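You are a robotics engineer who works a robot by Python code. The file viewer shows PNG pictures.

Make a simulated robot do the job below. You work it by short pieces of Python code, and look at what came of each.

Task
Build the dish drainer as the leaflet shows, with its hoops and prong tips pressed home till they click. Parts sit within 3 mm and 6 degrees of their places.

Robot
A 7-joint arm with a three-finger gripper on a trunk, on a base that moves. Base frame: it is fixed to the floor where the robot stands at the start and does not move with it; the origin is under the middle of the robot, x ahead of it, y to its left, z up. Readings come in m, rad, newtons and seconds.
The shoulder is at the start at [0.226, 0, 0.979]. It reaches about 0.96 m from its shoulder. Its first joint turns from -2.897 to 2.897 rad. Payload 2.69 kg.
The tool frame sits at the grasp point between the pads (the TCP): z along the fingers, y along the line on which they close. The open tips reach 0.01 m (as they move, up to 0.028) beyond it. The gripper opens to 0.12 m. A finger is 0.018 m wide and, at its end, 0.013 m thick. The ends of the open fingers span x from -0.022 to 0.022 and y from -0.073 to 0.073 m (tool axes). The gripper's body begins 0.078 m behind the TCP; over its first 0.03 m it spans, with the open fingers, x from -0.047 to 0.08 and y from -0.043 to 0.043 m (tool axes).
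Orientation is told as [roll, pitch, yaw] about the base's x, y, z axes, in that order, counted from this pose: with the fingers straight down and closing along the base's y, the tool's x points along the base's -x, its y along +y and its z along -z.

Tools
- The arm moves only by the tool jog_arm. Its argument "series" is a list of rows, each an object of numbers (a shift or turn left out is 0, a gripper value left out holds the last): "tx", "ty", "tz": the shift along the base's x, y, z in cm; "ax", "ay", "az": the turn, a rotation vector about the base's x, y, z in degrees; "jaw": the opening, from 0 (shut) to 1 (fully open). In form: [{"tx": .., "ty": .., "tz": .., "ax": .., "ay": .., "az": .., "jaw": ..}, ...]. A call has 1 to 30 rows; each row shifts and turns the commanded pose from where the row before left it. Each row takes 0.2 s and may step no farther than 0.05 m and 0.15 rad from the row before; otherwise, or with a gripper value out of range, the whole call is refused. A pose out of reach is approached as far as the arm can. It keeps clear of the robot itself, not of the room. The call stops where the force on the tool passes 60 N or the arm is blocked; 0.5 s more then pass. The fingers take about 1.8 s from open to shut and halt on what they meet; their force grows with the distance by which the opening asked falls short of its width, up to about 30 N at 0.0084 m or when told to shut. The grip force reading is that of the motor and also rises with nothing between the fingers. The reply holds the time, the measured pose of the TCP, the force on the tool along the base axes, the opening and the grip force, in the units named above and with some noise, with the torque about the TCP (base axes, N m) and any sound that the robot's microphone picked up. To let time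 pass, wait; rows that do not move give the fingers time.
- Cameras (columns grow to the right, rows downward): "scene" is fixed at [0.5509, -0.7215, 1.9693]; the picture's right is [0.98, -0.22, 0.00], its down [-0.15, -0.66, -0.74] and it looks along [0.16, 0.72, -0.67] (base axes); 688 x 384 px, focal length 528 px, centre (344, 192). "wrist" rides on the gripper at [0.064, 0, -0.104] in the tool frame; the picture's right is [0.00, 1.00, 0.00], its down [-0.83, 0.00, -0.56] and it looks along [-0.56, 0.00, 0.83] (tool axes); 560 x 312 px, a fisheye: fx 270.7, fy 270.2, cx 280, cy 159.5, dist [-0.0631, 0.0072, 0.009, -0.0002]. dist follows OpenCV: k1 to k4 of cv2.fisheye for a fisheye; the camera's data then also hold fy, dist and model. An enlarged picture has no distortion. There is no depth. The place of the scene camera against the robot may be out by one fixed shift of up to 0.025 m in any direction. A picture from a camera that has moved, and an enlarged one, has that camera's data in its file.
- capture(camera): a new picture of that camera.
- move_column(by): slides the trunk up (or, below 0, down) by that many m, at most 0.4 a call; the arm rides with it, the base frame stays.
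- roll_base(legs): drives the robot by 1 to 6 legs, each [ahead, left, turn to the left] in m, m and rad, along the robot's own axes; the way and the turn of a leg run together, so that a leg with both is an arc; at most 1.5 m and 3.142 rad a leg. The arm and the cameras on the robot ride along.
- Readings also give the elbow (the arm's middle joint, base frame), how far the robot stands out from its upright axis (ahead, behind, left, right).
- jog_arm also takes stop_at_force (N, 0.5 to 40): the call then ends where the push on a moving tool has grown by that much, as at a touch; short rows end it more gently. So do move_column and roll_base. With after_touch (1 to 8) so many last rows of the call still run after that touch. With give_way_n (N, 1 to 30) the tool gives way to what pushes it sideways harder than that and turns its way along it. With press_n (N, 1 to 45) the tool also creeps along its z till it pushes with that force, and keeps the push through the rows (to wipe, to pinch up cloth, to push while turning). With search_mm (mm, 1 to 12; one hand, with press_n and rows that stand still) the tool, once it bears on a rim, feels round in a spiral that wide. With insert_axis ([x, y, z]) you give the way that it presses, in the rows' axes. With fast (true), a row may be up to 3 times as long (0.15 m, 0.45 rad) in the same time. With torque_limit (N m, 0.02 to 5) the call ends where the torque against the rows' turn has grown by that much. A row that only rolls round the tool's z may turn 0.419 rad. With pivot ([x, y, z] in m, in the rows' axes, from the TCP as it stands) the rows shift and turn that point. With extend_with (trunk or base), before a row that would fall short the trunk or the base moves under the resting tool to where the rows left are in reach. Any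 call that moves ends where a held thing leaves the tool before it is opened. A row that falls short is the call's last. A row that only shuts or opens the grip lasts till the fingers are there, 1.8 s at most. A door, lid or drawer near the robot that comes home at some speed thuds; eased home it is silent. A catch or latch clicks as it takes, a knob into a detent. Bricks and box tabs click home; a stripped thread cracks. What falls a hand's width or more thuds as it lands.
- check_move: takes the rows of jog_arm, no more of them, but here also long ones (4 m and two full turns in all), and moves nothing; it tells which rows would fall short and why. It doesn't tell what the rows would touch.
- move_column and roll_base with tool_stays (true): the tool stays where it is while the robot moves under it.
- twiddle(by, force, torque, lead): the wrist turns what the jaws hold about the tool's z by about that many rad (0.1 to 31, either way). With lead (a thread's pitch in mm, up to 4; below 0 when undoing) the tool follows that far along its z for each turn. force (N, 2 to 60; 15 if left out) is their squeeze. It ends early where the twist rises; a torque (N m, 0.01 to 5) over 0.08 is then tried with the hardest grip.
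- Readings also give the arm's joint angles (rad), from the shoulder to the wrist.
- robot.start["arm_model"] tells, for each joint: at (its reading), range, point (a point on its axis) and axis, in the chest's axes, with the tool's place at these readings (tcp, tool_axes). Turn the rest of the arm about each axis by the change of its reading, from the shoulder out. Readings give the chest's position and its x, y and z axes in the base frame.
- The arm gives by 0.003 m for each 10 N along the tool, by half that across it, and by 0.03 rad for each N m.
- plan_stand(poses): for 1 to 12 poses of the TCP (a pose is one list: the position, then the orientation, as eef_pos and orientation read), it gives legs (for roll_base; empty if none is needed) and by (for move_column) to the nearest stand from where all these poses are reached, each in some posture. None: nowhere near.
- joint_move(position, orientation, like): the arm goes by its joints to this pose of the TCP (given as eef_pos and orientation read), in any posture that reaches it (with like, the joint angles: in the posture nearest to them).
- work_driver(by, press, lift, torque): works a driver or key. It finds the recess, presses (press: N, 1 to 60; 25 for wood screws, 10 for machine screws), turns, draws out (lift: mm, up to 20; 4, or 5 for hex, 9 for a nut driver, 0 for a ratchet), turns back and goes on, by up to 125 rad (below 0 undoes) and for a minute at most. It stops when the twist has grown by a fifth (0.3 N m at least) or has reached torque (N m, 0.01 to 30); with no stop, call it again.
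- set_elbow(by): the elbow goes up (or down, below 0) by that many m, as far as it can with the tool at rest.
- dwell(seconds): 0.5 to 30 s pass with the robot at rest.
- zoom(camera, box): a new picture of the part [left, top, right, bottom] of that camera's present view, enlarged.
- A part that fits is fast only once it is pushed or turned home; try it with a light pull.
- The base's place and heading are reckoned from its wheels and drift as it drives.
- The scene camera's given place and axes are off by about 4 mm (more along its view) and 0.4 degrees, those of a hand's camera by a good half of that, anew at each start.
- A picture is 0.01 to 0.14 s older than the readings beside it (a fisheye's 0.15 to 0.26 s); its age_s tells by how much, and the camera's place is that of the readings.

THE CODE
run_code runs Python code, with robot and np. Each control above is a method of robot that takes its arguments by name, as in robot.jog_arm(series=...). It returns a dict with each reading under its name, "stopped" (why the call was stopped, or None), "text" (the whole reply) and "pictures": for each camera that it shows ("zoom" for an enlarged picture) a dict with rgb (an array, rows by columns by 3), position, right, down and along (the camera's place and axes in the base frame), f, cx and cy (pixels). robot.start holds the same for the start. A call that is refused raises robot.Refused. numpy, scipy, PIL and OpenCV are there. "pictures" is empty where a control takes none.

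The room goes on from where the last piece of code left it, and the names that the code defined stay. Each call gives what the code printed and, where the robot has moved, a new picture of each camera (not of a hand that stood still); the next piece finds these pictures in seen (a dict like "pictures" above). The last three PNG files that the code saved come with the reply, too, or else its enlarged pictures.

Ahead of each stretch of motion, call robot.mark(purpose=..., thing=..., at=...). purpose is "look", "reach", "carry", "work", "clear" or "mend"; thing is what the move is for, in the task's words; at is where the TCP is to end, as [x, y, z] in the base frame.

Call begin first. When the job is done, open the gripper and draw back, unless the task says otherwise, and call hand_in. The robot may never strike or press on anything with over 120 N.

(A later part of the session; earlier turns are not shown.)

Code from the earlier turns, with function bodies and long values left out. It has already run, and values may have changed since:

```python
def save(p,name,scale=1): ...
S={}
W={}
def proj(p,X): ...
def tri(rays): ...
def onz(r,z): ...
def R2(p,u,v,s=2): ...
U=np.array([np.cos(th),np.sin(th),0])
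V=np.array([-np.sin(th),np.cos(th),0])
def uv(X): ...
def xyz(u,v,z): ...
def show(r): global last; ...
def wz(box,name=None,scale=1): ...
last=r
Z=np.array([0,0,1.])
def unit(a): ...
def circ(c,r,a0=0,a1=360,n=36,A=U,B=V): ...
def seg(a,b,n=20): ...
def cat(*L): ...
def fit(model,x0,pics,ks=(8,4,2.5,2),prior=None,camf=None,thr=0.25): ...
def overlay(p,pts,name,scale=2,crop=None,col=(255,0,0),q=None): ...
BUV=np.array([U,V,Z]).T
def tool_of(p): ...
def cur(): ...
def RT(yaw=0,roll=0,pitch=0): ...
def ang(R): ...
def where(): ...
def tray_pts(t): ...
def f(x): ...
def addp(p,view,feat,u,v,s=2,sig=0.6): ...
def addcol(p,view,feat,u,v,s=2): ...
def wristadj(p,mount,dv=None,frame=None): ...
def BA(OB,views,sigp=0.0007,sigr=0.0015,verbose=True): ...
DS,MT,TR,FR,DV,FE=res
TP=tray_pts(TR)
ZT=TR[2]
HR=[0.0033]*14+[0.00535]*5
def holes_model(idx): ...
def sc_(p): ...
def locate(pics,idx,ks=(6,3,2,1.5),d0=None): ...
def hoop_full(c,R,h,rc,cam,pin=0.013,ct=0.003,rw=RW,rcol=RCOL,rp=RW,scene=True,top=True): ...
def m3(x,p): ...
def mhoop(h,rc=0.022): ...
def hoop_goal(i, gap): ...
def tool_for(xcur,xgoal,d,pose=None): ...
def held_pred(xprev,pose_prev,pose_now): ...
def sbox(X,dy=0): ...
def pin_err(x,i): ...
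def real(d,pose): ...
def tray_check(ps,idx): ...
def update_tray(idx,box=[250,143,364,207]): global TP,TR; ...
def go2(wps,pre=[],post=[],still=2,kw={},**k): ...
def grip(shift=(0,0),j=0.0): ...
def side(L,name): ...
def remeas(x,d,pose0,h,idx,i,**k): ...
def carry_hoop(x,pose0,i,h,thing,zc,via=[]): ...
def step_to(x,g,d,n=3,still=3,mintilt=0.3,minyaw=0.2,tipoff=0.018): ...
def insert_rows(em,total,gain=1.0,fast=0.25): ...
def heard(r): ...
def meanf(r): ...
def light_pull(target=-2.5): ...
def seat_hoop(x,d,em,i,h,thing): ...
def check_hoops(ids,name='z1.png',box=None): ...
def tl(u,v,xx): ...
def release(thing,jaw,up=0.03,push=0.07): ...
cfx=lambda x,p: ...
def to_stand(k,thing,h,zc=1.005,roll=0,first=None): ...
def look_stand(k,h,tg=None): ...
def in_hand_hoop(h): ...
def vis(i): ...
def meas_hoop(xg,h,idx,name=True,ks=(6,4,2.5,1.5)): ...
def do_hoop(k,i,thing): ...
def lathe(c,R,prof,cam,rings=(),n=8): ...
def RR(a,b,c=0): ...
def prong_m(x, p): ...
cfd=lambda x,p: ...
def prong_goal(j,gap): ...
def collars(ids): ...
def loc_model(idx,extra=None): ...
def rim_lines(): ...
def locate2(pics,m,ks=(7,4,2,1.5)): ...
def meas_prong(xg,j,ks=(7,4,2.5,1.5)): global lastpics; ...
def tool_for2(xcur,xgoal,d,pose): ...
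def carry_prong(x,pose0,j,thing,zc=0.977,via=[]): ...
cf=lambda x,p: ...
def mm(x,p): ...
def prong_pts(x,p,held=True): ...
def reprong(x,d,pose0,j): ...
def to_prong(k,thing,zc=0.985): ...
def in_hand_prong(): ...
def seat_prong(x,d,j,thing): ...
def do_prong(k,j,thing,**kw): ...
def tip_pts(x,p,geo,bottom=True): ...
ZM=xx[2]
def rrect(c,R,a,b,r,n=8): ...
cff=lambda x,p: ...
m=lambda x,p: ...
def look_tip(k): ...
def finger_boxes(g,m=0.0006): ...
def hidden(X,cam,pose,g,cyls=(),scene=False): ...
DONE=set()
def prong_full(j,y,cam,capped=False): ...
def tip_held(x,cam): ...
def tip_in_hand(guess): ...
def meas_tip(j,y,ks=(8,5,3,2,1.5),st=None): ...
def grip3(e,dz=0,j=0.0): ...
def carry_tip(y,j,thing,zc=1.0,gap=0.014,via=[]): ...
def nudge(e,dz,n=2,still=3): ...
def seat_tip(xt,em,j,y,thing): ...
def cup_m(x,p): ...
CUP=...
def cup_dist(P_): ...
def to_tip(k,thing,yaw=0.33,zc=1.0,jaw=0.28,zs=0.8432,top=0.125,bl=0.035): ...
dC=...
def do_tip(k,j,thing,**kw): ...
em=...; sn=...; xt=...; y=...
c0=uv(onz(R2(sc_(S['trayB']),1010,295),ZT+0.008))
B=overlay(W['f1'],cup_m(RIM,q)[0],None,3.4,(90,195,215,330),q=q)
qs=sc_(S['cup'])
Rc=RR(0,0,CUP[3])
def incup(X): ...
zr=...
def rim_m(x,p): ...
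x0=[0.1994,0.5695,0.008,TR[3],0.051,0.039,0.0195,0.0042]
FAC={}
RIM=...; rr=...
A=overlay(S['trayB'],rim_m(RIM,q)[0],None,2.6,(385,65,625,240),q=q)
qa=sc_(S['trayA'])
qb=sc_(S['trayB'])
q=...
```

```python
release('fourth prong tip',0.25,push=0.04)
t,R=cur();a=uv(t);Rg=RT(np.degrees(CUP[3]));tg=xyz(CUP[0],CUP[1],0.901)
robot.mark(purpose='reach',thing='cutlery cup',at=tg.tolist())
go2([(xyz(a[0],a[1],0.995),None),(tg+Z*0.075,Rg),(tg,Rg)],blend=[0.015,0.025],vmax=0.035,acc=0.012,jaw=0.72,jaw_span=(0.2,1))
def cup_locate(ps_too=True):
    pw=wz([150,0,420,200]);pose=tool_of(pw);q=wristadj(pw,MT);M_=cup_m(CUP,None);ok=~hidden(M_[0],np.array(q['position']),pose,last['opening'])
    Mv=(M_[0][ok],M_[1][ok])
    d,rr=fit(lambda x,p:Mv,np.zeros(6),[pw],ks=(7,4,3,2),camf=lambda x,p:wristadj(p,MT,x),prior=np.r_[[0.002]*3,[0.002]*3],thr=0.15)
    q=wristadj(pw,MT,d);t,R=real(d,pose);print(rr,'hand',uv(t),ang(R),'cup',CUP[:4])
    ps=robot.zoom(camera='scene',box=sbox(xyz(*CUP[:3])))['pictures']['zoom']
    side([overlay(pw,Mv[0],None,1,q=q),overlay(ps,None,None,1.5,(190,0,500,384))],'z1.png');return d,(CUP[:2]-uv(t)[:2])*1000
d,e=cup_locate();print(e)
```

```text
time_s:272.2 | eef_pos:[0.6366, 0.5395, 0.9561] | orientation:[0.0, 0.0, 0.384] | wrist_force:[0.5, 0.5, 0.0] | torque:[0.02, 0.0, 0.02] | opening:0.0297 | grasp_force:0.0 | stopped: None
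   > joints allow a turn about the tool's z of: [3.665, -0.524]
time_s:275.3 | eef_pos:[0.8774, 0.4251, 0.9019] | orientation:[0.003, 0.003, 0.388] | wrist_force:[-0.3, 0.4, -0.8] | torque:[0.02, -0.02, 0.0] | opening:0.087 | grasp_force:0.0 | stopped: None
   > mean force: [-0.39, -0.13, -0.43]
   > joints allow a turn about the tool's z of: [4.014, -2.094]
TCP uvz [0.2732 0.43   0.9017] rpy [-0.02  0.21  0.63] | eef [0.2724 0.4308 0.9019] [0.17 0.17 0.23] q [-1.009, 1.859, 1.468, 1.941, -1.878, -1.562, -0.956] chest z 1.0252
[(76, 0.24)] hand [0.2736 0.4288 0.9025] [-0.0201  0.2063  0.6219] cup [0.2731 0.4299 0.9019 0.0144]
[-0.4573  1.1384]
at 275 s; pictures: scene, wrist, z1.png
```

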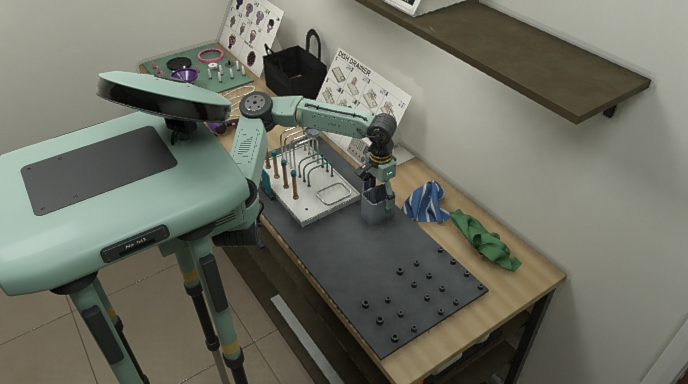

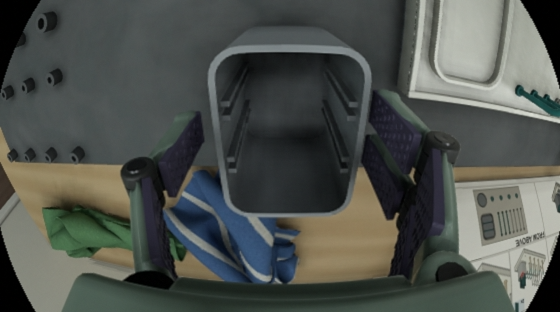

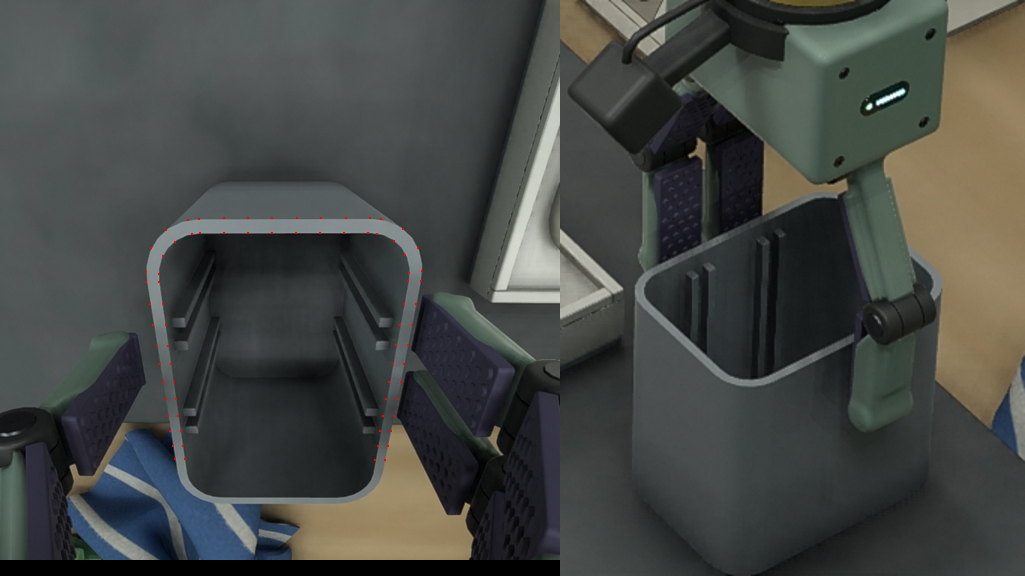

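```python
grip(e)
assert 0.063<last['opening']<0.07
CH=CUP[2]-ZM
def cup_pose_m(x,cam,bottom=True):
    R=RR(*x[3:6]);c=xyz(*x[:3]);top=c+R[:,2]*CH
    L=[rrect(top,R,*CUP[4:7]),rrect(top,R,*(CUP[4:7]-CUP[7]))]
    if bottom:
        bo=rrect(c,R,*CUP[4:7]);L.append(bo)
    return cat(*L)
def cup_masks(x,p,q,pose,g,bottom=True):
    cam=np.array(q['position']);X,T=cup_pose_m(x,cam,bottom);ok=np.ones(len(X),bool) if pose is None else ~hidden(X,cam,pose,g,(),p['f']>3000)
    if bottom:
        n_=len(X)//3;c=xyz(*x[:3]);n=unit(np.cross(T[-n_:],Z));n*=np.sign(((X[-n_:]-c)*n).sum(1))[:,None];ok[-n_:]&=(unit(cam-X[-n_:])*n).sum(1)>0.06
    return ok
pose0=real(d,cur());x=np.array([CUP[0],CUP[1],ZM,0,0,CUP[3]])
pw=wz([150,0,420,200]);q=wristadj(pw,MT,d);ok=cup_masks(x,pw,q,tool_of(pw),0.068,False)
x_,rr=fit(lambda y,p:tuple(a[ok] for a in cup_pose_m([y[0],y[1],ZM,0,0,y[2]],None,False)),x[[0,1,5]],[pw],ks=(6,4,2),camf=lambda y,p:q,thr=0.15);x[[0,1,5]]=x_;print(x,rr)
SEAT=np.array([RIM[0]+0.0000,RIM[1]+0.0002,ZT,0,0,TR[3]])
g=SEAT+[0,0,0.009+0.008,0,0,0]
t1,R1=tool_for(x,g,d,cur());a=uv(cur()[0])
robot.mark(purpose='carry',thing='cutlery cup',at=(t1-Z*0.017).tolist())
go2([(xyz(a[0],a[1],0.962),None),(np.r_[t1[:2],0.964],R1),(t1,R1)],blend=[0.03,0.015],vmax=0.03,acc=0.01,still=3)
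def meas_cup(xg,ks=(7,4,2.5,1.5)):
    pw=wz([150,0,420,200]);ps=robot.zoom(camera='scene',box=sbox(xyz(*xg[:3])+Z*0.04))['pictures']['zoom'];pose=tool_of(pw)
    hm=cat(circ(TP[18],HR[18],n=24),prong_full(17,[0,0,0,0],np.array(pw['position']),True))
    cf=lambda y,p: sc_(p) if p['f']>3000 else wristadj(p,MT,y[6:12])
    y0=np.r_[xg,np.zeros(6)];OK={p['f']>3000:cup_masks(xg,p,cf(y0,p),pose,0.068,p['f']>3000) for p in (pw,ps)}
    def m(y,p):
        s3=p['f']>3000;X,T=cup_pose_m(y[:6],None,s3);L=(X[OK[s3]],T[OK[s3]]);return L if s3 else cat(L,hm)
    y,rr=fit(m,y0,[ps,pw],ks=ks,camf=cf,prior=np.r_[[0.005]*3,[0.02]*3,[0.0015]*3,[0.002]*3],thr=0.15)
    em=(y[:3]-SEAT[:3])*1000;print('cup - seat mm',em.round(2),'deg',np.degrees(y[3:6]-SEAT[3:6]).round(2),'hand err',(BUV.T@y[6:9]*1000).round(1),rr)
    q=cf(y,ps);c=proj(q,xyz(*y[:3])+Z*0.04);A=overlay(ps,m(y,q)[0],None,2,(c[0]-130,c[1]-150,c[0]+130,c[1]+140),q=q)
    q=cf(y,pw);side([A,overlay(pw,m(y,q)[0],None,1,q=q)],'z1.png');return y[:6],y[6:],em
x,d,em=meas_cup(held_pred(x,pose0,cur()))
```

```text
time_s:276.5 | eef_pos:[0.8765, 0.4264, 0.9019] | orientation:[0.0, 0.001, 0.395] | wrist_force:[0.0, 0.8, -0.6] | torque:[0.01, 0.0, -0.01] | opening:0.0676 | grasp_force:29.3 | stopped: None
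   > mean force: [-0.07, 0.24, 0.14]
   > joints allow a turn about the tool's z of: [4.014, -2.094]
TCP uvz [0.2721 0.4305 0.9023] rpy [-0.05  0.09  0.97] | eef [0.2721 0.4324 0.9019] [0.   0.06 0.63] q [-1.012, 1.857, 1.466, 1.943, -1.878, -1.562, -0.963] chest z 1.0251
[0.2724 0.4285 0.811  0.     0.     0.0132] [(65, 0.39)]
time_s:279.2 | eef_pos:[0.755, 0.5294, 0.9413] | orientation:[0.005, 0.006, 0.387] | wrist_force:[0.0, 0.1, -0.9] | torque:[-0.02, 0.02, -0.01] | opening:0.0676 | grasp_force:29.7 | stopped: None
   > mean force: [-0.17, -0.21, -0.6]
   > joints allow a turn about the tool's z of: [3.665, -1.047]
TCP uvz [0.2004 0.5739 0.9427] rpy [0.2  0.36 0.42] | eef [0.198  0.5734 0.9413] [0.29 0.34 0.17] q [-1.438, 1.819, 1.293, 2.059, -1.923, -1.696, -0.686] chest z 1.025
cup - seat mm [ 0.48  4.76 16.89] deg [ 1.34  0.07 -0.07] hand err [-0.1 -0.8 -0.5] [(110, 0.29), (78, 0.23)]
at 279 s; pictures: scene, wrist, z1.png
```

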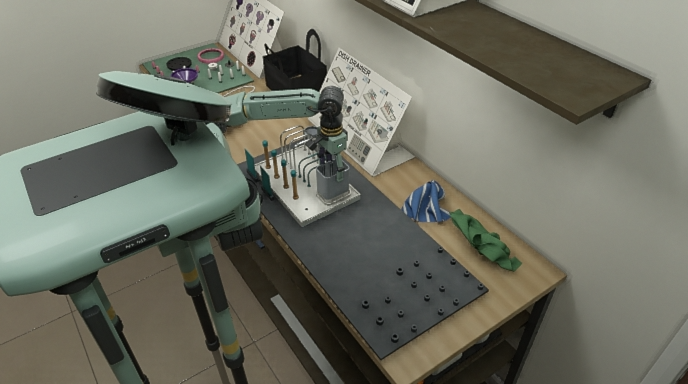

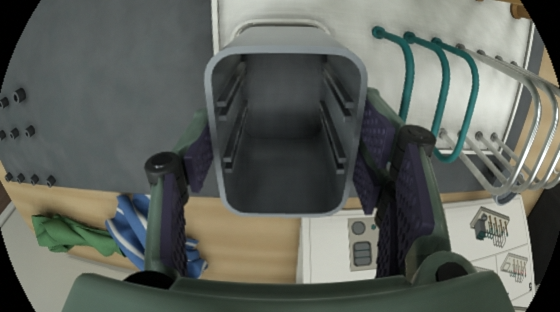

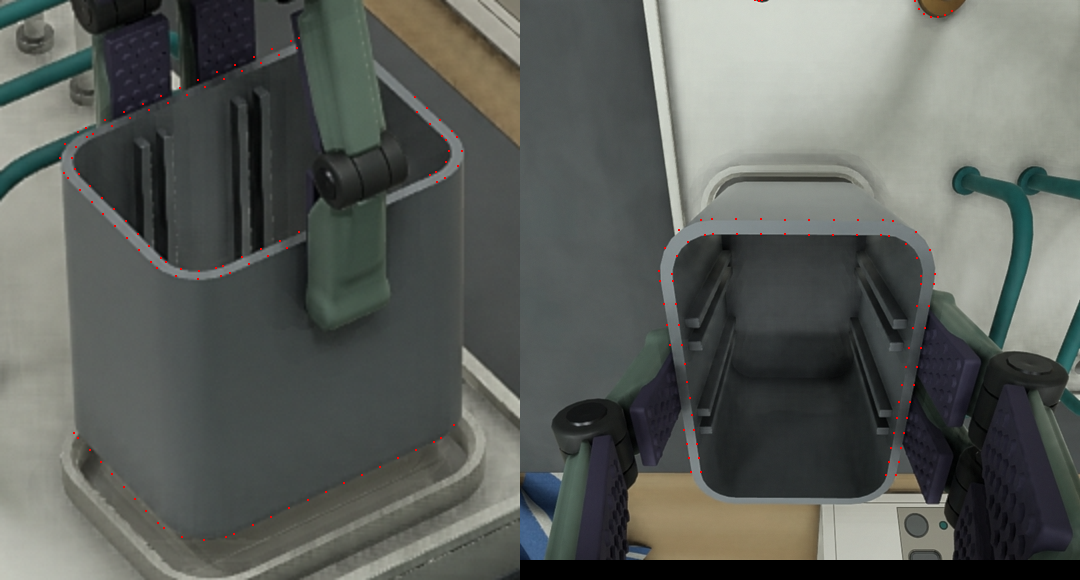

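```python
def cup_sides(x,cam):
    R=RR(*x[3:6]);c=xyz(*x[:3]);v_=R.T@(cam-c);n=unit(np.array([-v_[1],v_[0],0.]));L=[]
    for s_ in (1,-1):
        b=np.sign(n*s_)*np.r_[CUP[4:6]-CUP[6],0]+n*s_*CUP[6];L.append(seg(c+R@(b+Z*0.012),c+R@(b+Z*(CH-0.008)),14))
    return cat(*L)
def meas_cup(xg,ks=(7,4,2.5,1.5),seated=False):
    pw=wz([190,0,380,150]);ps=robot.zoom(camera='scene',box=sbox(xyz(*xg[:3])+Z*0.04))['pictures']['zoom'];pose=tool_of(pw)
    cs=xyz(*SEAT[:3]);ro=rrect(cs+Z*RIM[2],RR(0,0,TR[3]),*RIM[4:7],n=16);k=(ro[0]-cs)@U<-0.043
    hm=cat((ro[0][k],ro[1][k]),circ(TP[6]+Z*0.0042,0.0055,100,300,12))
    cf=lambda y,p: sc_(p) if p['f']>3000 else wristadj(p,MT,y[6:12])
    y0=np.r_[xg,np.zeros(6)];OK={p['f']>3000:cup_masks(xg,p,cf(y0,p),pose,0.068,True) for p in (pw,ps)}
    def m(y,p):
        s3=p['f']>3000;X,T=cup_pose_m(y[:6],None,True);L=(X[OK[s3]],T[OK[s3]]);return cat(L,cup_sides(y,np.array(p['position']))) if s3 else cat(L,hm)
    y,rr=fit(m,y0,[ps,pw],ks=ks,camf=cf,prior=np.r_[[0.005]*3,[0.02]*3,[0.0015]*3,[0.002]*3],thr=0.12)
    em=(y[:3]-SEAT[:3])*1000;print('cup - seat mm',em.round(2),'deg',np.degrees(y[3:6]-SEAT[3:6]).round(2),'hand err',(BUV.T@y[6:9]*1000).round(1),rr)
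    q=cf(y,ps);c=proj(q,xyz(*y[:3])+Z*0.04);A=overlay(ps,m(y,q)[0],None,2.4,(c[0]-130,c[1]-150,c[0]+130,c[1]+140),q=q)
    q=cf(y,pw);side([A,overlay(pw,m(y,q)[0],None,1.25,q=q)],'z1.png');return y[:6],y[6:],em
xa=x.copy();xa[1]-=0.0015;xa[3]=0.005
x,d,em=meas_cup(xa,ks=(5,3,2,1.5))
```

```text
cup - seat mm [ 0.59  2.68 16.71] deg [ 0.3   0.02 -0.19] hand err [-0.1 -1.4 -0.7] [(139, 0.17), (98, 0.33)]
at 279 s; pictures: z1.png
```

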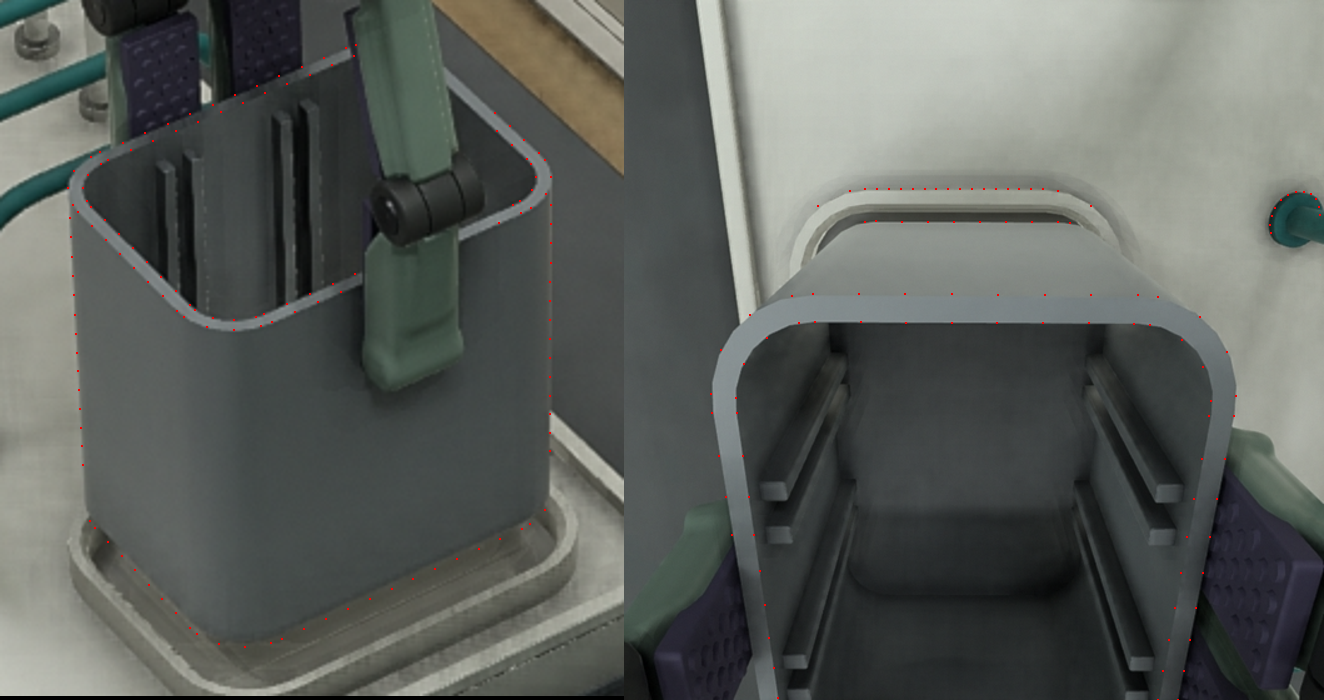

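```python
pose0=real(d,cur())
dd=(-em[0]*U-em[1]*V-4*Z)/10/2
rows=[dict(tx=float(dd[0]),ty=float(dd[1]),tz=float(dd[2]))]*2+[dict(tz=-0.15)]*12
r=show(robot.jog_arm(series=rows,stop_at_force=5))
x,d,em=meas_cup(held_pred(x,pose0,real(d,cur())),ks=(5,3,2,1.5))
```

```text
time_s:282.5 | eef_pos:[0.7569, 0.5274, 0.9248] | orientation:[0.005, 0.004, 0.387] | wrist_force:[0.1, 0.1, 1.0] | torque:[0.05, -0.08, -0.01] | opening:0.0676 | grasp_force:29.4 | stopped: stopped in row 14: the force on the tool changed by as much as was asked; the commanded pose now lies on the row's line, as far along as the tool got
   > joints allow a turn about the tool's z of: [3.665, -1.222]
   > stopped in row 14: the force on the tool changed by as much as was asked; the commanded pose now lies on the row's line, as far along as the tool got
cup - seat mm [-0.79 -1.45 -1.25] deg [-0.26  0.43 -0.2 ] hand err [-0.   0.8  1.5] [(136, 0.32), (85, 0.18)]
at 282 s; pictures: scene, wrist, z1.png
```

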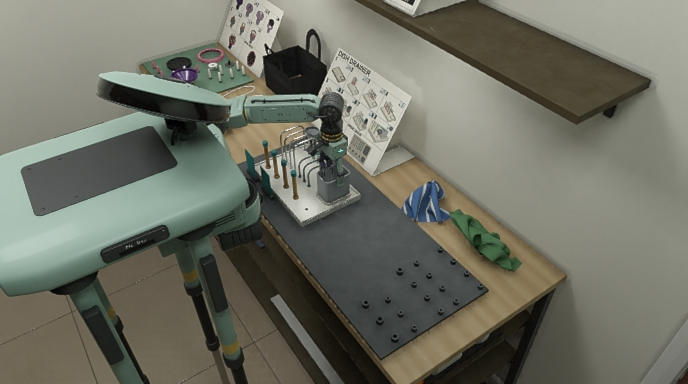

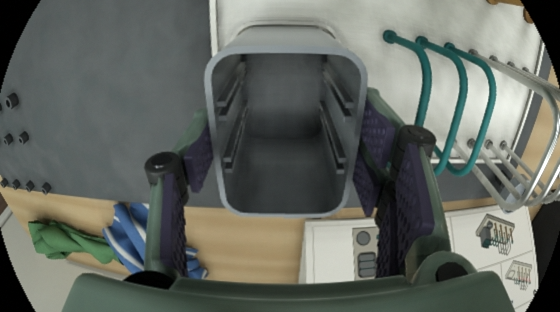

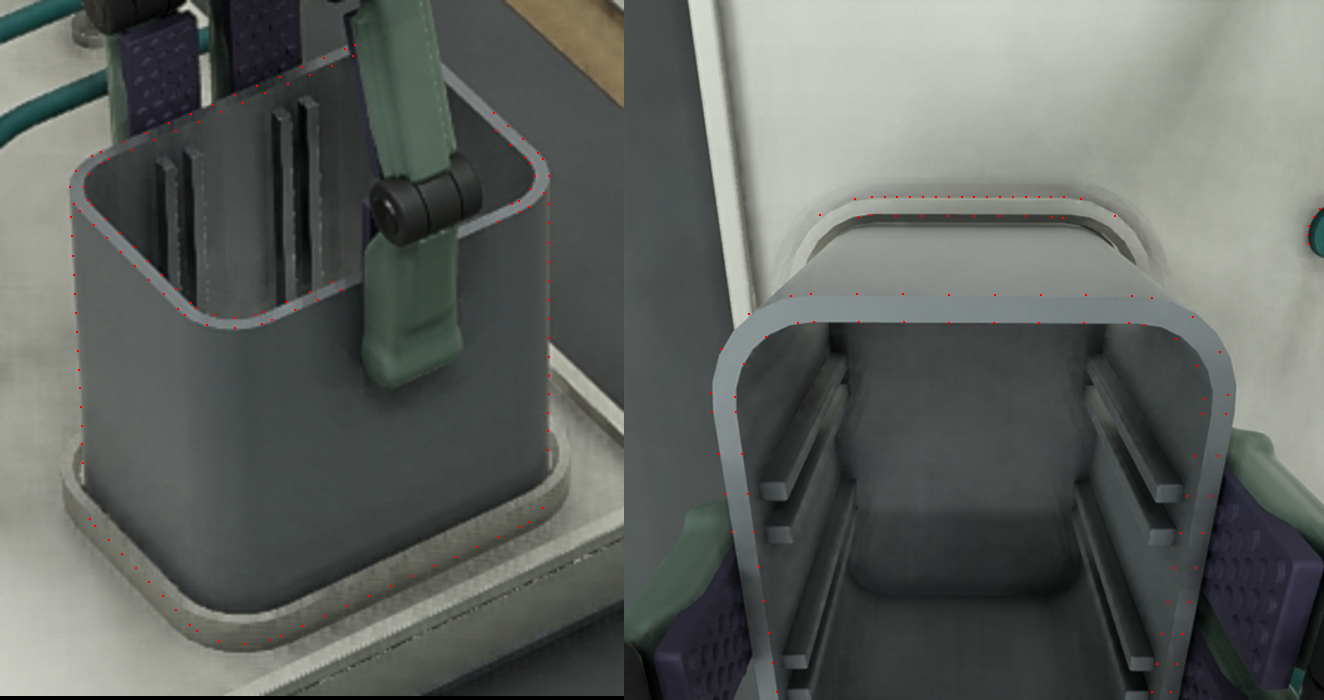

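```python
qa=sc_(S['trayA']);qd=wristadj(W['dv'],MT)
for a,b in (((123,281),(712,660)),((222,388),(505,661)),((308,487),(325,660)),((414,603),(120,660))):
    X,e=tri([R2(qa,*a),R2(qd,*b,1.5)]);print(uv(X),np.round(e,4))
def plate_edges(x,geo,cam,zlo=0.016,n=12):
    """x: pose of the top edge's middle; geo: half width, half thickness, height"""
    hw,ht,H=geo;R=RR(*x[3:6]);c=xyz(*x[:3]);v_=R.T@(cam-c);L=[]
    P_=lambda a,b,z: c+R@np.array([a,b,z])
    su=np.sign(v_[0])
    for s_ in (-1,1): L.append(seg(P_(s_*ht,-hw+0.003,0),P_(s_*ht,hw-0.003,0),n))
    sv=np.sign(v_[1]) if abs(v_[1])>hw else 0
    for b in (-1,1):
        a=su*ht if b!=sv else -su*ht
        L.append(seg(P_(a,b*hw,-0.003),P_(a,b*hw,-H+zlo),n))
    return cat(*L)
DIV={};ims=[]
cfv=lambda x,p: sc_(p) if p['f']>3000 else wristadj(p,MT)
for k,v0 in (('far',0.823),('near',0.712)):
    m=lambda x,p: plate_edges(x[:6],[x[6],x[7],0.095],np.array(p['position']))
    def m(x,p):
        X,T=plate_edges(x[:6],[x[6],x[7],0.095],np.array(p['position']));return (X,T) if p['f']>3000 else (X[:24],T[:24])
    c=(uv(tri([R2(qa,123,281),R2(qd,712,660,1.5)])[0])+uv(tri([R2(qa,222,388),R2(qd,505,661,1.5)])[0]))/2 if k=='far' else (uv(tri([R2(qa,308,487),R2(qd,325,660,1.5)])[0])+uv(tri([R2(qa,414,603),R2(qd,120,660,1.5)])[0]))/2
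    xx,rr=fit(m,np.r_[c,0,0,0.007,0.03,0.0015],[S['trayA'],W['dv']],ks=(4,2.5,1.5,1.2),camf=cfv,prior=np.r_[[0.003]*3,[0.02]*3,0.002,0.0005]);DIV[k]=xx;print(k,xx,rr)
overlay(S['trayA'],np.concatenate([m(DIV[k],qa)[0] for k in DIV]),'z1.png',3,(40,125,240,384),q=qa)
```

```text
[0.0315 0.8469 0.9166] [0. 0.]
[0.0321 0.7872 0.9178] [0.0002 0.0002]
[0.0323 0.7378 0.9164] [0.0003 0.0003]
[0.033 0.68  0.916] [0.0006 0.0006]
far [ 0.0321  0.8186  0.9161  0.0007 -0.0018  0.0067  0.0293  0.0014] [(48, 0.15), (24, 0.24)]
near [ 0.0327  0.7088  0.916   0.0014 -0.0007  0.0066  0.0294  0.0013] [(44, 0.07), (24, 0.12)]
at 282 s; pictures: z1.png
```

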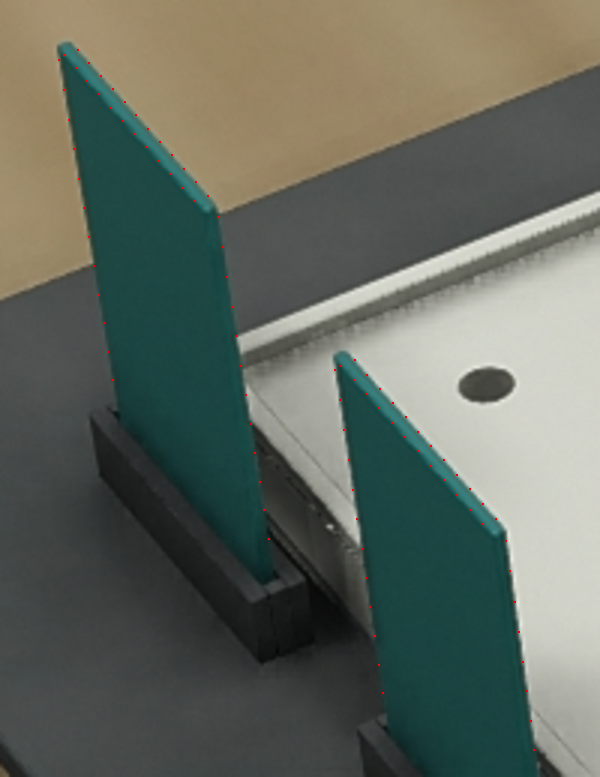

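```python
PG=[0.0295,0.0015,0.105]
def plate_wrist(x,H=None):
    hw,ht,H=PG[0],PG[1],H or PG[2];R=RR(*x[3:6]);c=xyz(*x[:3]);P_=lambda a,b,z: c+R@np.array([a,b,z]);L=[]
    for s_ in (-1,1):
        L.append(seg(P_(s_*ht,hw-0.002,0),P_(s_*ht,-hw+0.002,0),16));L.append(seg(P_(s_*ht,hw,-0.004),P_(s_*ht,hw,-H+0.003),20))
    L.append(seg(P_(-0.0006,hw,0),P_(0.0006,hw,0),4));L.append(seg(P_(-0.0006,-hw,0),P_(0.0006,-hw,0),4))
    return cat(*L)
def to_div(k,thing,jaw=0.2,zc=0.995):
    c=DIV[k];t,R=cur();a=uv(t);Rg=RT(-90+np.degrees(c[5]));tg=xyz(c[0],c[1],0.925)
    robot.mark(purpose='reach',thing=thing,at=tg.tolist())
    go2([(xyz(a[0],a[1],zc),None),(tg+Z*0.068,Rg),(tg,Rg)],blend=[0.015,0.02],acc=0.014,jaw=jaw,jaw_span=(0.25,1))
    return look_div(k)
def look_div(k):
    c=DIV[k];pw=wz([235,20,335,200]);q=wristadj(pw,MT);t,R=tool_of(pw)
    m=lambda x,p: plate_wrist([x[0],x[1],0.916,0,0,x[2]],0.09)
    x,rr=fit(m,c[[0,1,5]],[pw],ks=(14,8,5,3,2),camf=lambda x,p:q,thr=0.15,prior=np.array([0.01,0.01,0.01]))
    ps=robot.zoom(camera='scene',box=sbox(xyz(c[0],c[1],0.9)))['pictures']['zoom']
    side([overlay(pw,m(x,q)[0],None,1.0,q=q),overlay(ps,None,None,1.5,(194,0,494,374))],'z1.png')
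    e=(x[:2]-uv(t+R@[0,0,0.018])[:2])*1000;print('plate - grip mm',e.round(1),'yaw',np.degrees(x[2]).round(2),rr);return e
release('cutlery cup',0.67,push=0)
e=to_div('near','first divider')
```

```text
time_s:283.0 | eef_pos:[0.7576, 0.5247, 0.9242] | orientation:[0.007, 0.004, 0.387] | wrist_force:[-1.0, -0.7, 0.3] | torque:[-0.04, -0.01, 0.02] | opening:0.0804 | grasp_force:0.0 | stopped: None
   > mean force: [-0.21, 0.42, 0.21]
   > joints allow a turn about the tool's z of: [3.665, -1.222]
time_s:287.1 | eef_pos:[0.5499, 0.5953, 0.9234] | orientation:[-0.005, 0.002, -1.186] | wrist_force:[0.2, 0.6, -0.5] | torque:[0.0, 0.0, -0.01] | opening:0.0241 | grasp_force:0.1 | stopped: None
   > mean force: [0.09, 0.0, -0.62]
   > joints allow a turn about the tool's z of: [1.745, -0.175]
TCP uvz [0.0312 0.7098 0.9243] rpy [ -0.3    0.19 -89.74] | eef [0.0325 0.7113 0.9234] [ -0.29   0.11 -89.95] q [-2.084, 1.737, 1.244, 2.255, -1.908, -1.719, 1.342] chest z 1.0266
plate - grip mm [1.3 2.8] yaw 0.06 [(80, 0.43)]
at 287 s; pictures: scene, wrist, z1.png
```

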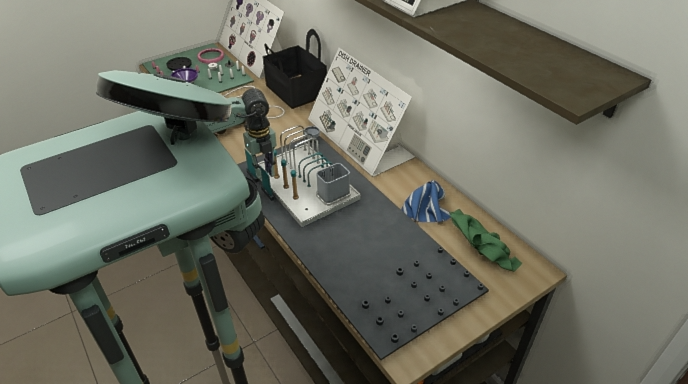

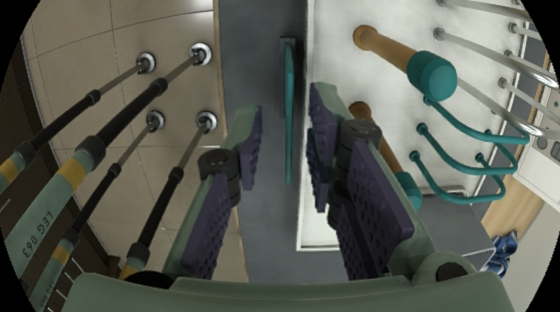

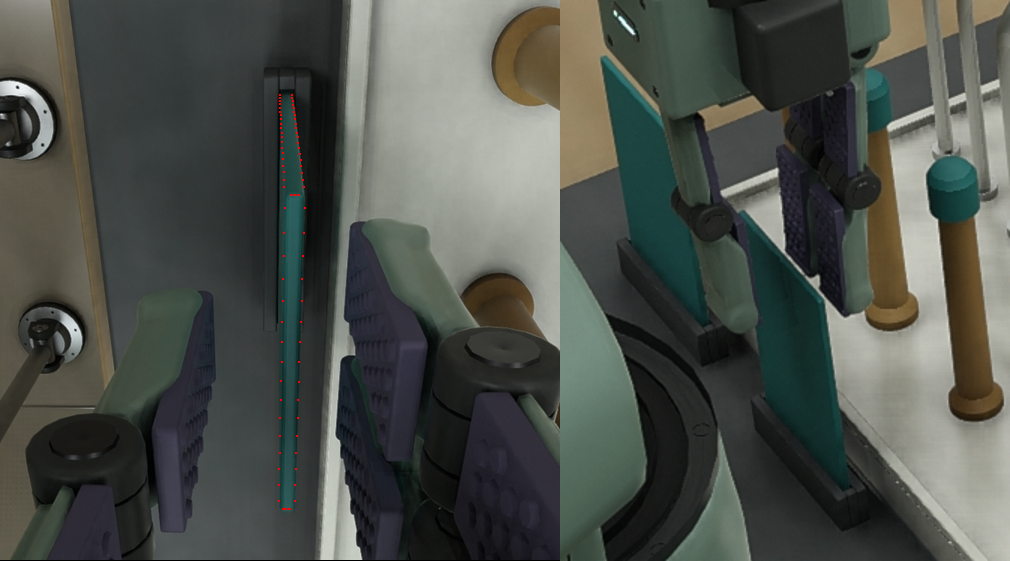

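```python
def grip_c(e):
    dd=(e[0]*U+e[1]*V)/10;rows=[]
    if np.linalg.norm(dd)>0.06: rows=[dict(tx=float(dd[0]),ty=float(dd[1]))]
    r=show(robot.jog_arm(series=rows+[{'jaw':0.0},{'tx':0.0},{'tx':0.0}]));where();return r
def plate_scene(x,cam):
    hw,ht,H=PG;R=RR(*x[3:6]);c=xyz(*x[:3]);P_=lambda a,b,z: c+R@np.array([a,b,z])
    return cat(seg(P_(ht,-hw+0.003,0),P_(ht,hw-0.003,0),10),seg(P_(-ht,hw,-0.004),P_(-ht,hw,-H+0.004),24),seg(P_(ht,-hw,-0.004),P_(ht,-hw,-H+0.004),24),seg(P_(-ht,-hw+0.004,-H),P_(-ht,hw-0.004,-H),14))
def cup_top(y,ribs=None):
    R=RR(0,0,y[2]);top=xyz(y[0],y[1],ZT+CH);L=[rrect(top,R,*CUP[4:7]),rrect(top,R,*(CUP[4:7]-CUP[7]))]
    if ribs:
        for b in ribs:
            for a in (-0.0185,-0.0115,0.0115,0.0185):
                for s_ in (-1,1): L.append(seg(top+R@[a+s_*0.0015,b*0.027,-0.006],top+R@[a+s_*0.0015,b*0.0295,-0.006],3))
    return cat(*L)
CUPY=np.array([SEAT[0],SEAT[1],TR[3]])
def behind_plate(X,cam,x):
    R=RR(*x[3:6]);c=xyz(*x[:3]);o=R.T@(cam-c);D=(X-c)@R-o;lo=np.array([-PG[1]-0.0007,-PG[0]-0.001,-PG[2]-0.001]);hi=np.array([PG[1]+0.0007,PG[0]+0.001,0.001])
    with np.errstate(divide='ignore',invalid='ignore'):
        a=(lo-o)/D;b=(hi-o)/D;t0=np.minimum(a,b).max(1);t1=np.maximum(a,b).min(1)
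    return (t0<t1)&(t0<1)
def meas_div(xg,slot,ks=(8,5,3,2,1.5),dg=None,others=[]):
    global CUPY
    pw=wz([195,10,375,190]);pn=wz([245,20,325,110]);ps=robot.zoom(camera='scene',box=sbox(xyz(*xg[:3])-Z*0.075))['pictures']['zoom'];pose=tool_of(pw)
    cf=lambda y,p: sc_(p) if p['f']>3000 else wristadj(p,MT,y[6:12])
    y=np.r_[xg,np.zeros(6) if dg is None else dg,CUPY];OK={}
    def raw(y,p):
        cam=np.array(p['position'])
        return (plate_scene(y[:6],cam),cup_top(y[12:15])) if p['f']>3000 else (plate_wrist(y[:6]),cup_top(y[12:15],(1,)))
    def masks(y):
        for p in (pw,pn,ps):
            q=cf(y,p);cam=np.array(q['position']);A,B=raw(y,q);s3=p['f']>3000;rp=real(y[6:12],pose)
            oa=~hidden(A[0],cam,rp,0.0035 if s3 else 0.0055,(),s3);ob=~hidden(B[0],cam,rp,0.003,(),s3)&~behind_plate(B[0],cam,y[:6])
            if s3: oa&=A[0][:,2]>ZT+CH-0.012
            for o_ in others: ob&=~behind_plate(B[0],cam,o_)
            OK[(p['f'],p['cx'])]=np.r_[oa,ob]
    def m(y,p):
        X,T=cat(*raw(y,p));k=OK[(p['f'],p['cx'])];return X[k],T[k]
    pri=np.r_[[0.005]*3,[0.01]*3,[0.003]*3,[0.002]*3,0.001,0.001,0.01]
    masks(y);y,rr=fit(m,y,[ps,pw,pn],ks=ks[:2],camf=cf,prior=pri,thr=0.15)
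    masks(y);y,rr=fit(m,y,[ps,pw,pn],ks=ks[2:],camf=cf,prior=pri,thr=0.15)
    CUPY=y[12:15].copy();Rc=RR(0,0,CUPY[2]);s0=xyz(CUPY[0],CUPY[1],ZT+CH-0.006)+Rc[:,0]*slot;R=RR(*y[3:6])
    em=BUV.T@(xyz(*y[:3])-R[:,2]*PG[2]-s0)*1000
    print('plate foot - slot mm',em.round(2),'tilt',np.degrees(y[3:5]).round(2),'yaw diff',np.degrees(y[5]-CUPY[2]).round(2),'cup',CUPY,'hand err',(BUV.T@y[6:9]*1000).round(1),(BUV.T@y[9:12]*1000).round(1),rr)
    q=cf(y,ps);c=proj(q,xyz(*y[:3])-Z*0.075);A=overlay(ps,m(y,q)[0],None,2.0,(c[0]-130,c[1]-150,c[0]+130,c[1]+130),q=q)
    q=cf(y,pn);side([A,overlay(pn,m(y,q)[0],None,1,q=q)],'z1.png');return y[:6],y[6:12],em
def carry_div(k,slot,thing):
    t,R=pose0=cur();a=uv(t);an=ang(R);c=uv(t+R@[0,0,a[2]-0.916]);x=np.array([c[0],DIV[k][1],0.916,0,0,np.radians(an[2]+90)-0.003])
    g=np.array([CUPY[0]+slot,CUPY[1],ZT+CH+0.006+PG[2],0,0,CUPY[2]])
    t1,R1=tool_for(x,g,np.zeros(6),pose0)
    robot.mark(purpose='carry',thing=thing,at=(t1-Z*0.094).tolist())
    go2([(xyz(a[0],a[1],1.07),None),(np.r_[t1[:2],1.072],R1),(t1,R1)],blend=[0.03,0.02],vmax=0.04,acc=0.012,still=3)
    return held_pred(x,pose0,cur())
grip_c((e[0],1.0))
assert 0.001<last['opening']<0.005
xg=carry_div('near',0.015,'first divider')
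x,d,em=meas_div(xg,0.015)
```

```text
time_s:288.6 | eef_pos:[0.5504, 0.5969, 0.9252] | orientation:[-0.005, 0.002, -1.184] | wrist_force:[0.2, 0.6, 0.1] | torque:[0.03, -0.03, 0.02] | opening:0.0032 | grasp_force:27.2 | stopped: None
   > mean force: [0.22, 0.16, -0.06]
   > joints allow a turn about the tool's z of: [1.745, -0.175]
TCP uvz [0.0331 0.7105 0.9241] rpy [ -0.35  -0.   -89.66] | eef [0.0336 0.7126 0.9252] [ -0.29   0.11 -89.84] q [-2.079, 1.738, 1.244, 2.248, -1.908, -1.719, 1.342] chest z 1.0266
time_s:291.9 | eef_pos:[0.7706, 0.5348, 1.0429] | orientation:[-0.003, -0.002, -1.178] | wrist_force:[-0.1, -1.4, 0.0] | torque:[0.0, -0.03, 0.02] | opening:0.0032 | grasp_force:27.7 | stopped: None
   > mean force: [0.29, -0.34, 0.1]
   > joints allow a turn about the tool's z of: [2.094, -0.175]
TCP uvz [0.2143 0.5707 1.0439] rpy [ -0.34  -0.18 -89.17] | eef [0.2145 0.5725 1.0429] [ -0.17  -0.11 -89.49] q [-1.379, 1.951, 1.155, 1.852, -2.072, -1.833, 0.934] chest z 1.0232
plate foot - slot mm [-0.62  1.26 13.24] tilt [-0.26  0.3 ] yaw diff 0.13 cup [0.1986 0.568  0.0049] hand err [ 0.1 -2.3  1.3] [ 1.3 -1.3 -0.6] [(152, 0.11), (173, 0.31), (109, 0.45)]
at 292 s; pictures: scene, wrist, z1.png
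```

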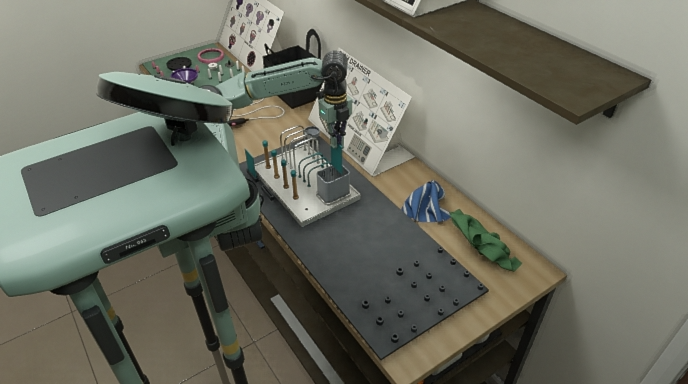

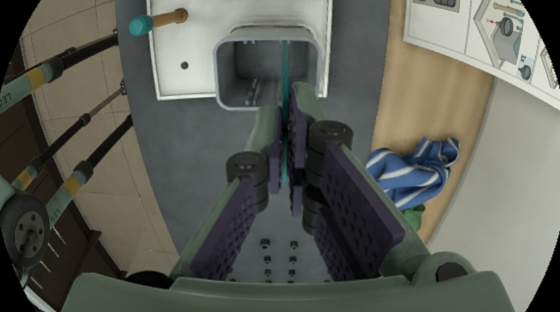

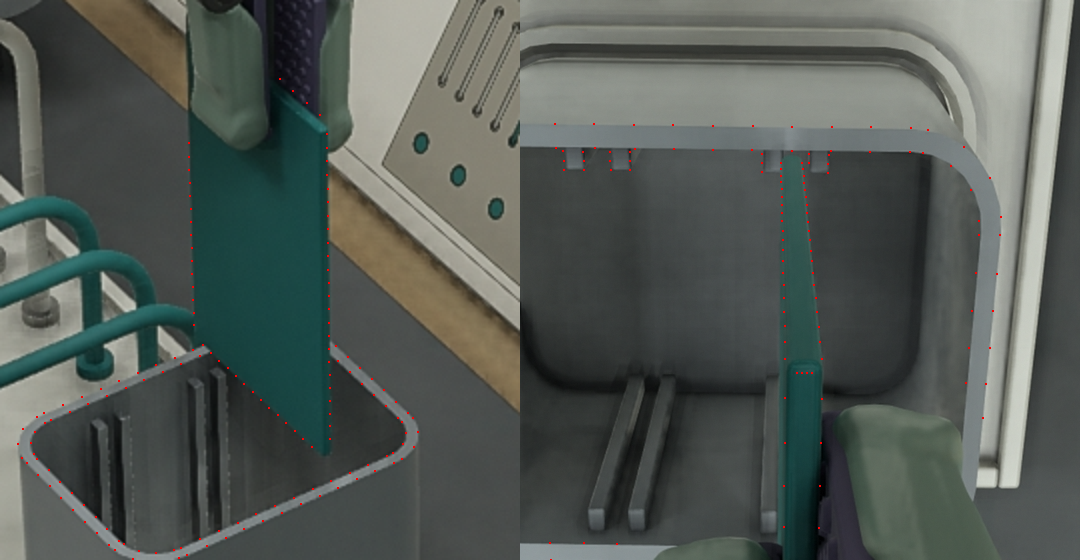

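```python
def rediv(x,d,pose0,slot,**k):
    p1=cur();return meas_div(held_pred(x,real(d,pose0),real(d,p1)),slot,ks=(6,4,3,2,1.5),dg=d,**k)
def seat_div(x,d,em,slot,thing,**k):
    pose0=cur();dd=(-em[0]*U-em[1]*V-3*Z)/10
    rest=(em[2]-3-3.0)/10
    r=show(robot.jog_arm(series=[dict(tx=float(dd[0]),ty=float(dd[1]),tz=float(dd[2]))]+[dict(tz=-float(rest)/3)]*3+[{'tx':0.0}]*3,stop_at_force=4))
    x,d,em=rediv(x,d,pose0,slot,**k)
    if r['stopped'] or abs(em[0])>1.3 or abs(em[1])>1.8: return x,d,em
    robot.mark(purpose='work',thing=thing,at=(cur()[0]-Z*(em[2]+82)/1000).tolist())
    pose0=cur();d1=(-em[0]*0.8*U-em[1]*0.5*V-0.5*Z)/10
    rows=[dict(tx=float(d1[0]),ty=float(d1[1]),tz=float(d1[2]))]+[dict(tz=-0.12)]*5+[dict(tz=-0.5)]*14+[dict(tz=-0.15)]*10
    r=show(robot.jog_arm(series=rows,stop_at_force=4));print('went down mm',((pose0[0]-cur()[0])[2]*1000).round(1))
    return rediv(x,d,pose0,slot,**k)
x,d,em=seat_div(x,d,em,0.015,'first divider')
```

```text
time_s:293.5 | eef_pos:[0.771, 0.5346, 1.0336] | orientation:[-0.003, -0.002, -1.178] | wrist_force:[0.1, -0.4, 0.3] | torque:[-0.03, 0.01, -0.01] | opening:0.0032 | grasp_force:26.9 | stopped: None
   > mean force: [0.32, -0.36, -0.03]
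   > joints allow a turn about the tool's z of: [2.094, -0.349]
plate foot - slot mm [0.95 0.13 2.39] tilt [-0.11  0.2 ] yaw diff 0.21 cup [0.1986 0.568  0.0022] hand err [ 0.4 -2.1  1.9] [ 1.7 -3.5  0.2] [(149, 0.13), (174, 0.33), (109, 0.45)]
time_s:299.4 | eef_pos:[0.7714, 0.5336, 0.952] | orientation:[-0.003, -0.002, -1.178] | wrist_force:[-0.3, 0.5, 1.7] | torque:[0.03, 0.0, -0.01] | opening:0.0032 | grasp_force:27.1 | stopped: stopped in row 27: the force on the tool changed by as much as was asked; the commanded pose now lies on the row's line, as far along as the tool got
   > joints allow a turn about the tool's z of: [2.094, -1.047]
   > stopped in row 27: the force on the tool changed by as much as was asked; the commanded pose now lies on the row's line, as far along as the tool got
went down mm 81.5
plate foot - slot mm [  0.2    0.29 -80.27] tilt [0.1  0.11] yaw diff -0.07 cup [0.1984 0.5681 0.0081] hand err [-1.3 -3.2  1.5] [ 3.5 -4.3  0.6] [(97, 0.11), (110, 0.29), (49, 0.41)]
at 299 s; pictures: scene, wrist, z1.png
```

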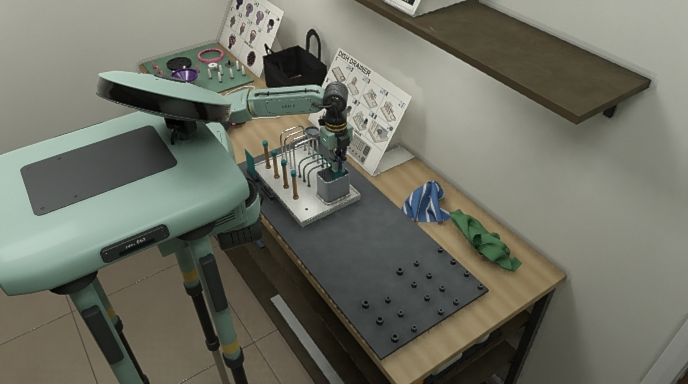

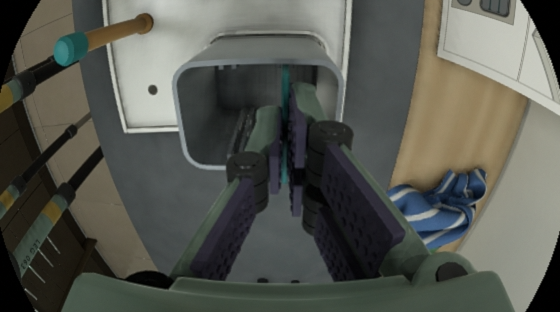

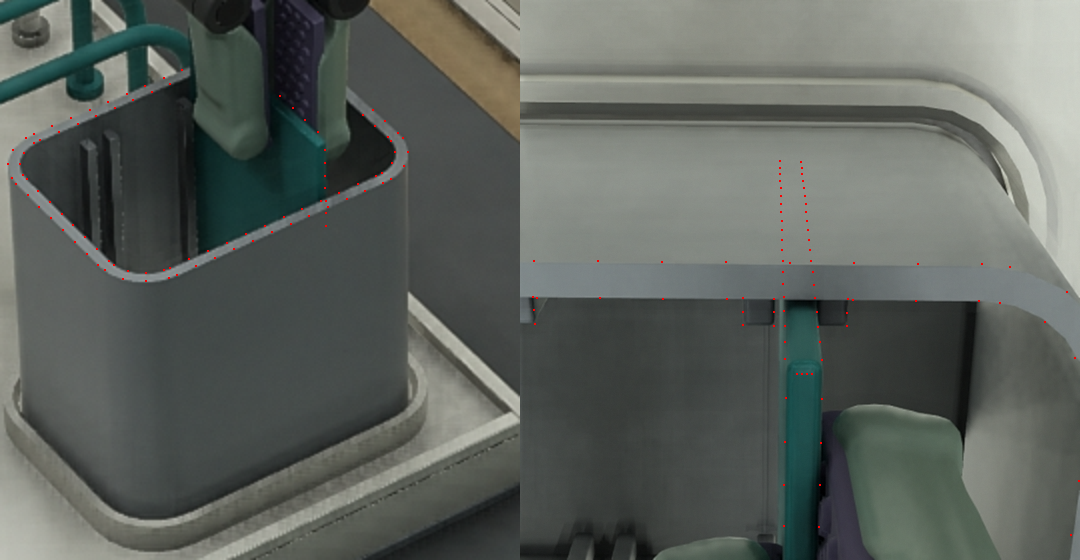

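```python
D1=x.copy()
release('first divider',0.11,push=0)
e=to_div('far','second divider',zc=1.0)
assert abs(e[0])<4
grip_c((e[0],0))
assert 0.001<last['opening']<0.005
xg=carry_div('far',-0.015,'second divider')
x,d,em=meas_div(xg,-0.015,dg=np.r_[-0.002*V+0.001*Z,0,0,0],others=[D1])
```

```text
time_s:300.0 | eef_pos:[0.7713, 0.5336, 0.952] | orientation:[-0.003, 0.0, -1.178] | wrist_force:[-0.2, -0.5, -0.6] | torque:[-0.01, 0.03, 0.03] | opening:0.0128 | grasp_force:0.0 | stopped: None
   > mean force: [0.04, 0.14, 0.19]
   > joints allow a turn about the tool's z of: [2.094, -1.047]
time_s:302.9 | eef_pos:[0.5068, 0.6948, 0.924] | orientation:[-0.005, 0.003, -1.187] | wrist_force:[-0.4, 0.3, 0.1] | torque:[-0.01, 0.03, 0.04] | opening:0.024 | grasp_force:0.1 | stopped: None
   > mean force: [-0.29, 0.31, 0.02]
   > joints allow a turn about the tool's z of: [1.396, -0.175]
TCP uvz [0.0295 0.817  0.922 ] rpy [ -0.24  -0.03 -89.73] | eef [0.0298 0.8197 0.924 ] [ -0.29   0.17 -90.01] q [-2.087, 1.761, 1.342, 1.963, -1.834, -1.709, 1.649] chest z 1.0264
plate - grip mm [1.1 5. ] yaw 0.19 [(80, 0.53)]
time_s:304.4 | eef_pos:[0.5091, 0.6966, 0.9236] | orientation:[-0.003, 0.003, -1.187] | wrist_force:[0.2, -0.3, 0.6] | torque:[0.0, -0.04, 0.01] | opening:0.0034 | grasp_force:26.9 | stopped: None
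   > mean force: [-0.14, 0.53, -0.14]
   > joints allow a turn about the tool's z of: [1.396, -0.349]
TCP uvz [0.0316 0.8179 0.9246] rpy [ -0.2    0.01 -89.68] | eef [0.0326 0.8205 0.9236] [ -0.17   0.17 -90.01] q [-2.084, 1.763, 1.342, 1.96, -1.834, -1.709, 1.648] chest z 1.0264
time_s:308.1 | eef_pos:[0.7443, 0.5202, 1.0446] | orientation:[-0.001, 0.002, -1.187] | wrist_force:[0.1, 0.6, -0.4] | torque:[0.0, -0.01, -0.02] | opening:0.0034 | grasp_force:26.6 | stopped: None
   > mean force: [0.1, -0.12, -0.04]
   > joints allow a turn about the tool's z of: [2.094, 0.0]
TCP uvz [0.1838 0.5656 1.0442] rpy [ -0.11   0.04 -89.7 ] | eef [0.1846 0.5689 1.0446] [ -0.06   0.11 -90.01] q [-1.45, 1.946, 1.105, 1.948, -2.108, -1.829, 0.906] chest z 1.0236
plate foot - slot mm [-0.97 -0.32 15.16] tilt [-0.01  0.22] yaw diff -0.04 cup [0.1985 0.5681 0.0085] hand err [-0.3 -2.3  1.9] [ 2.1  2.  -0.7] [(162, 0.15), (184, 0.29), (127, 0.54)]
at 308 s; pictures: scene, wrist, z1.png
```

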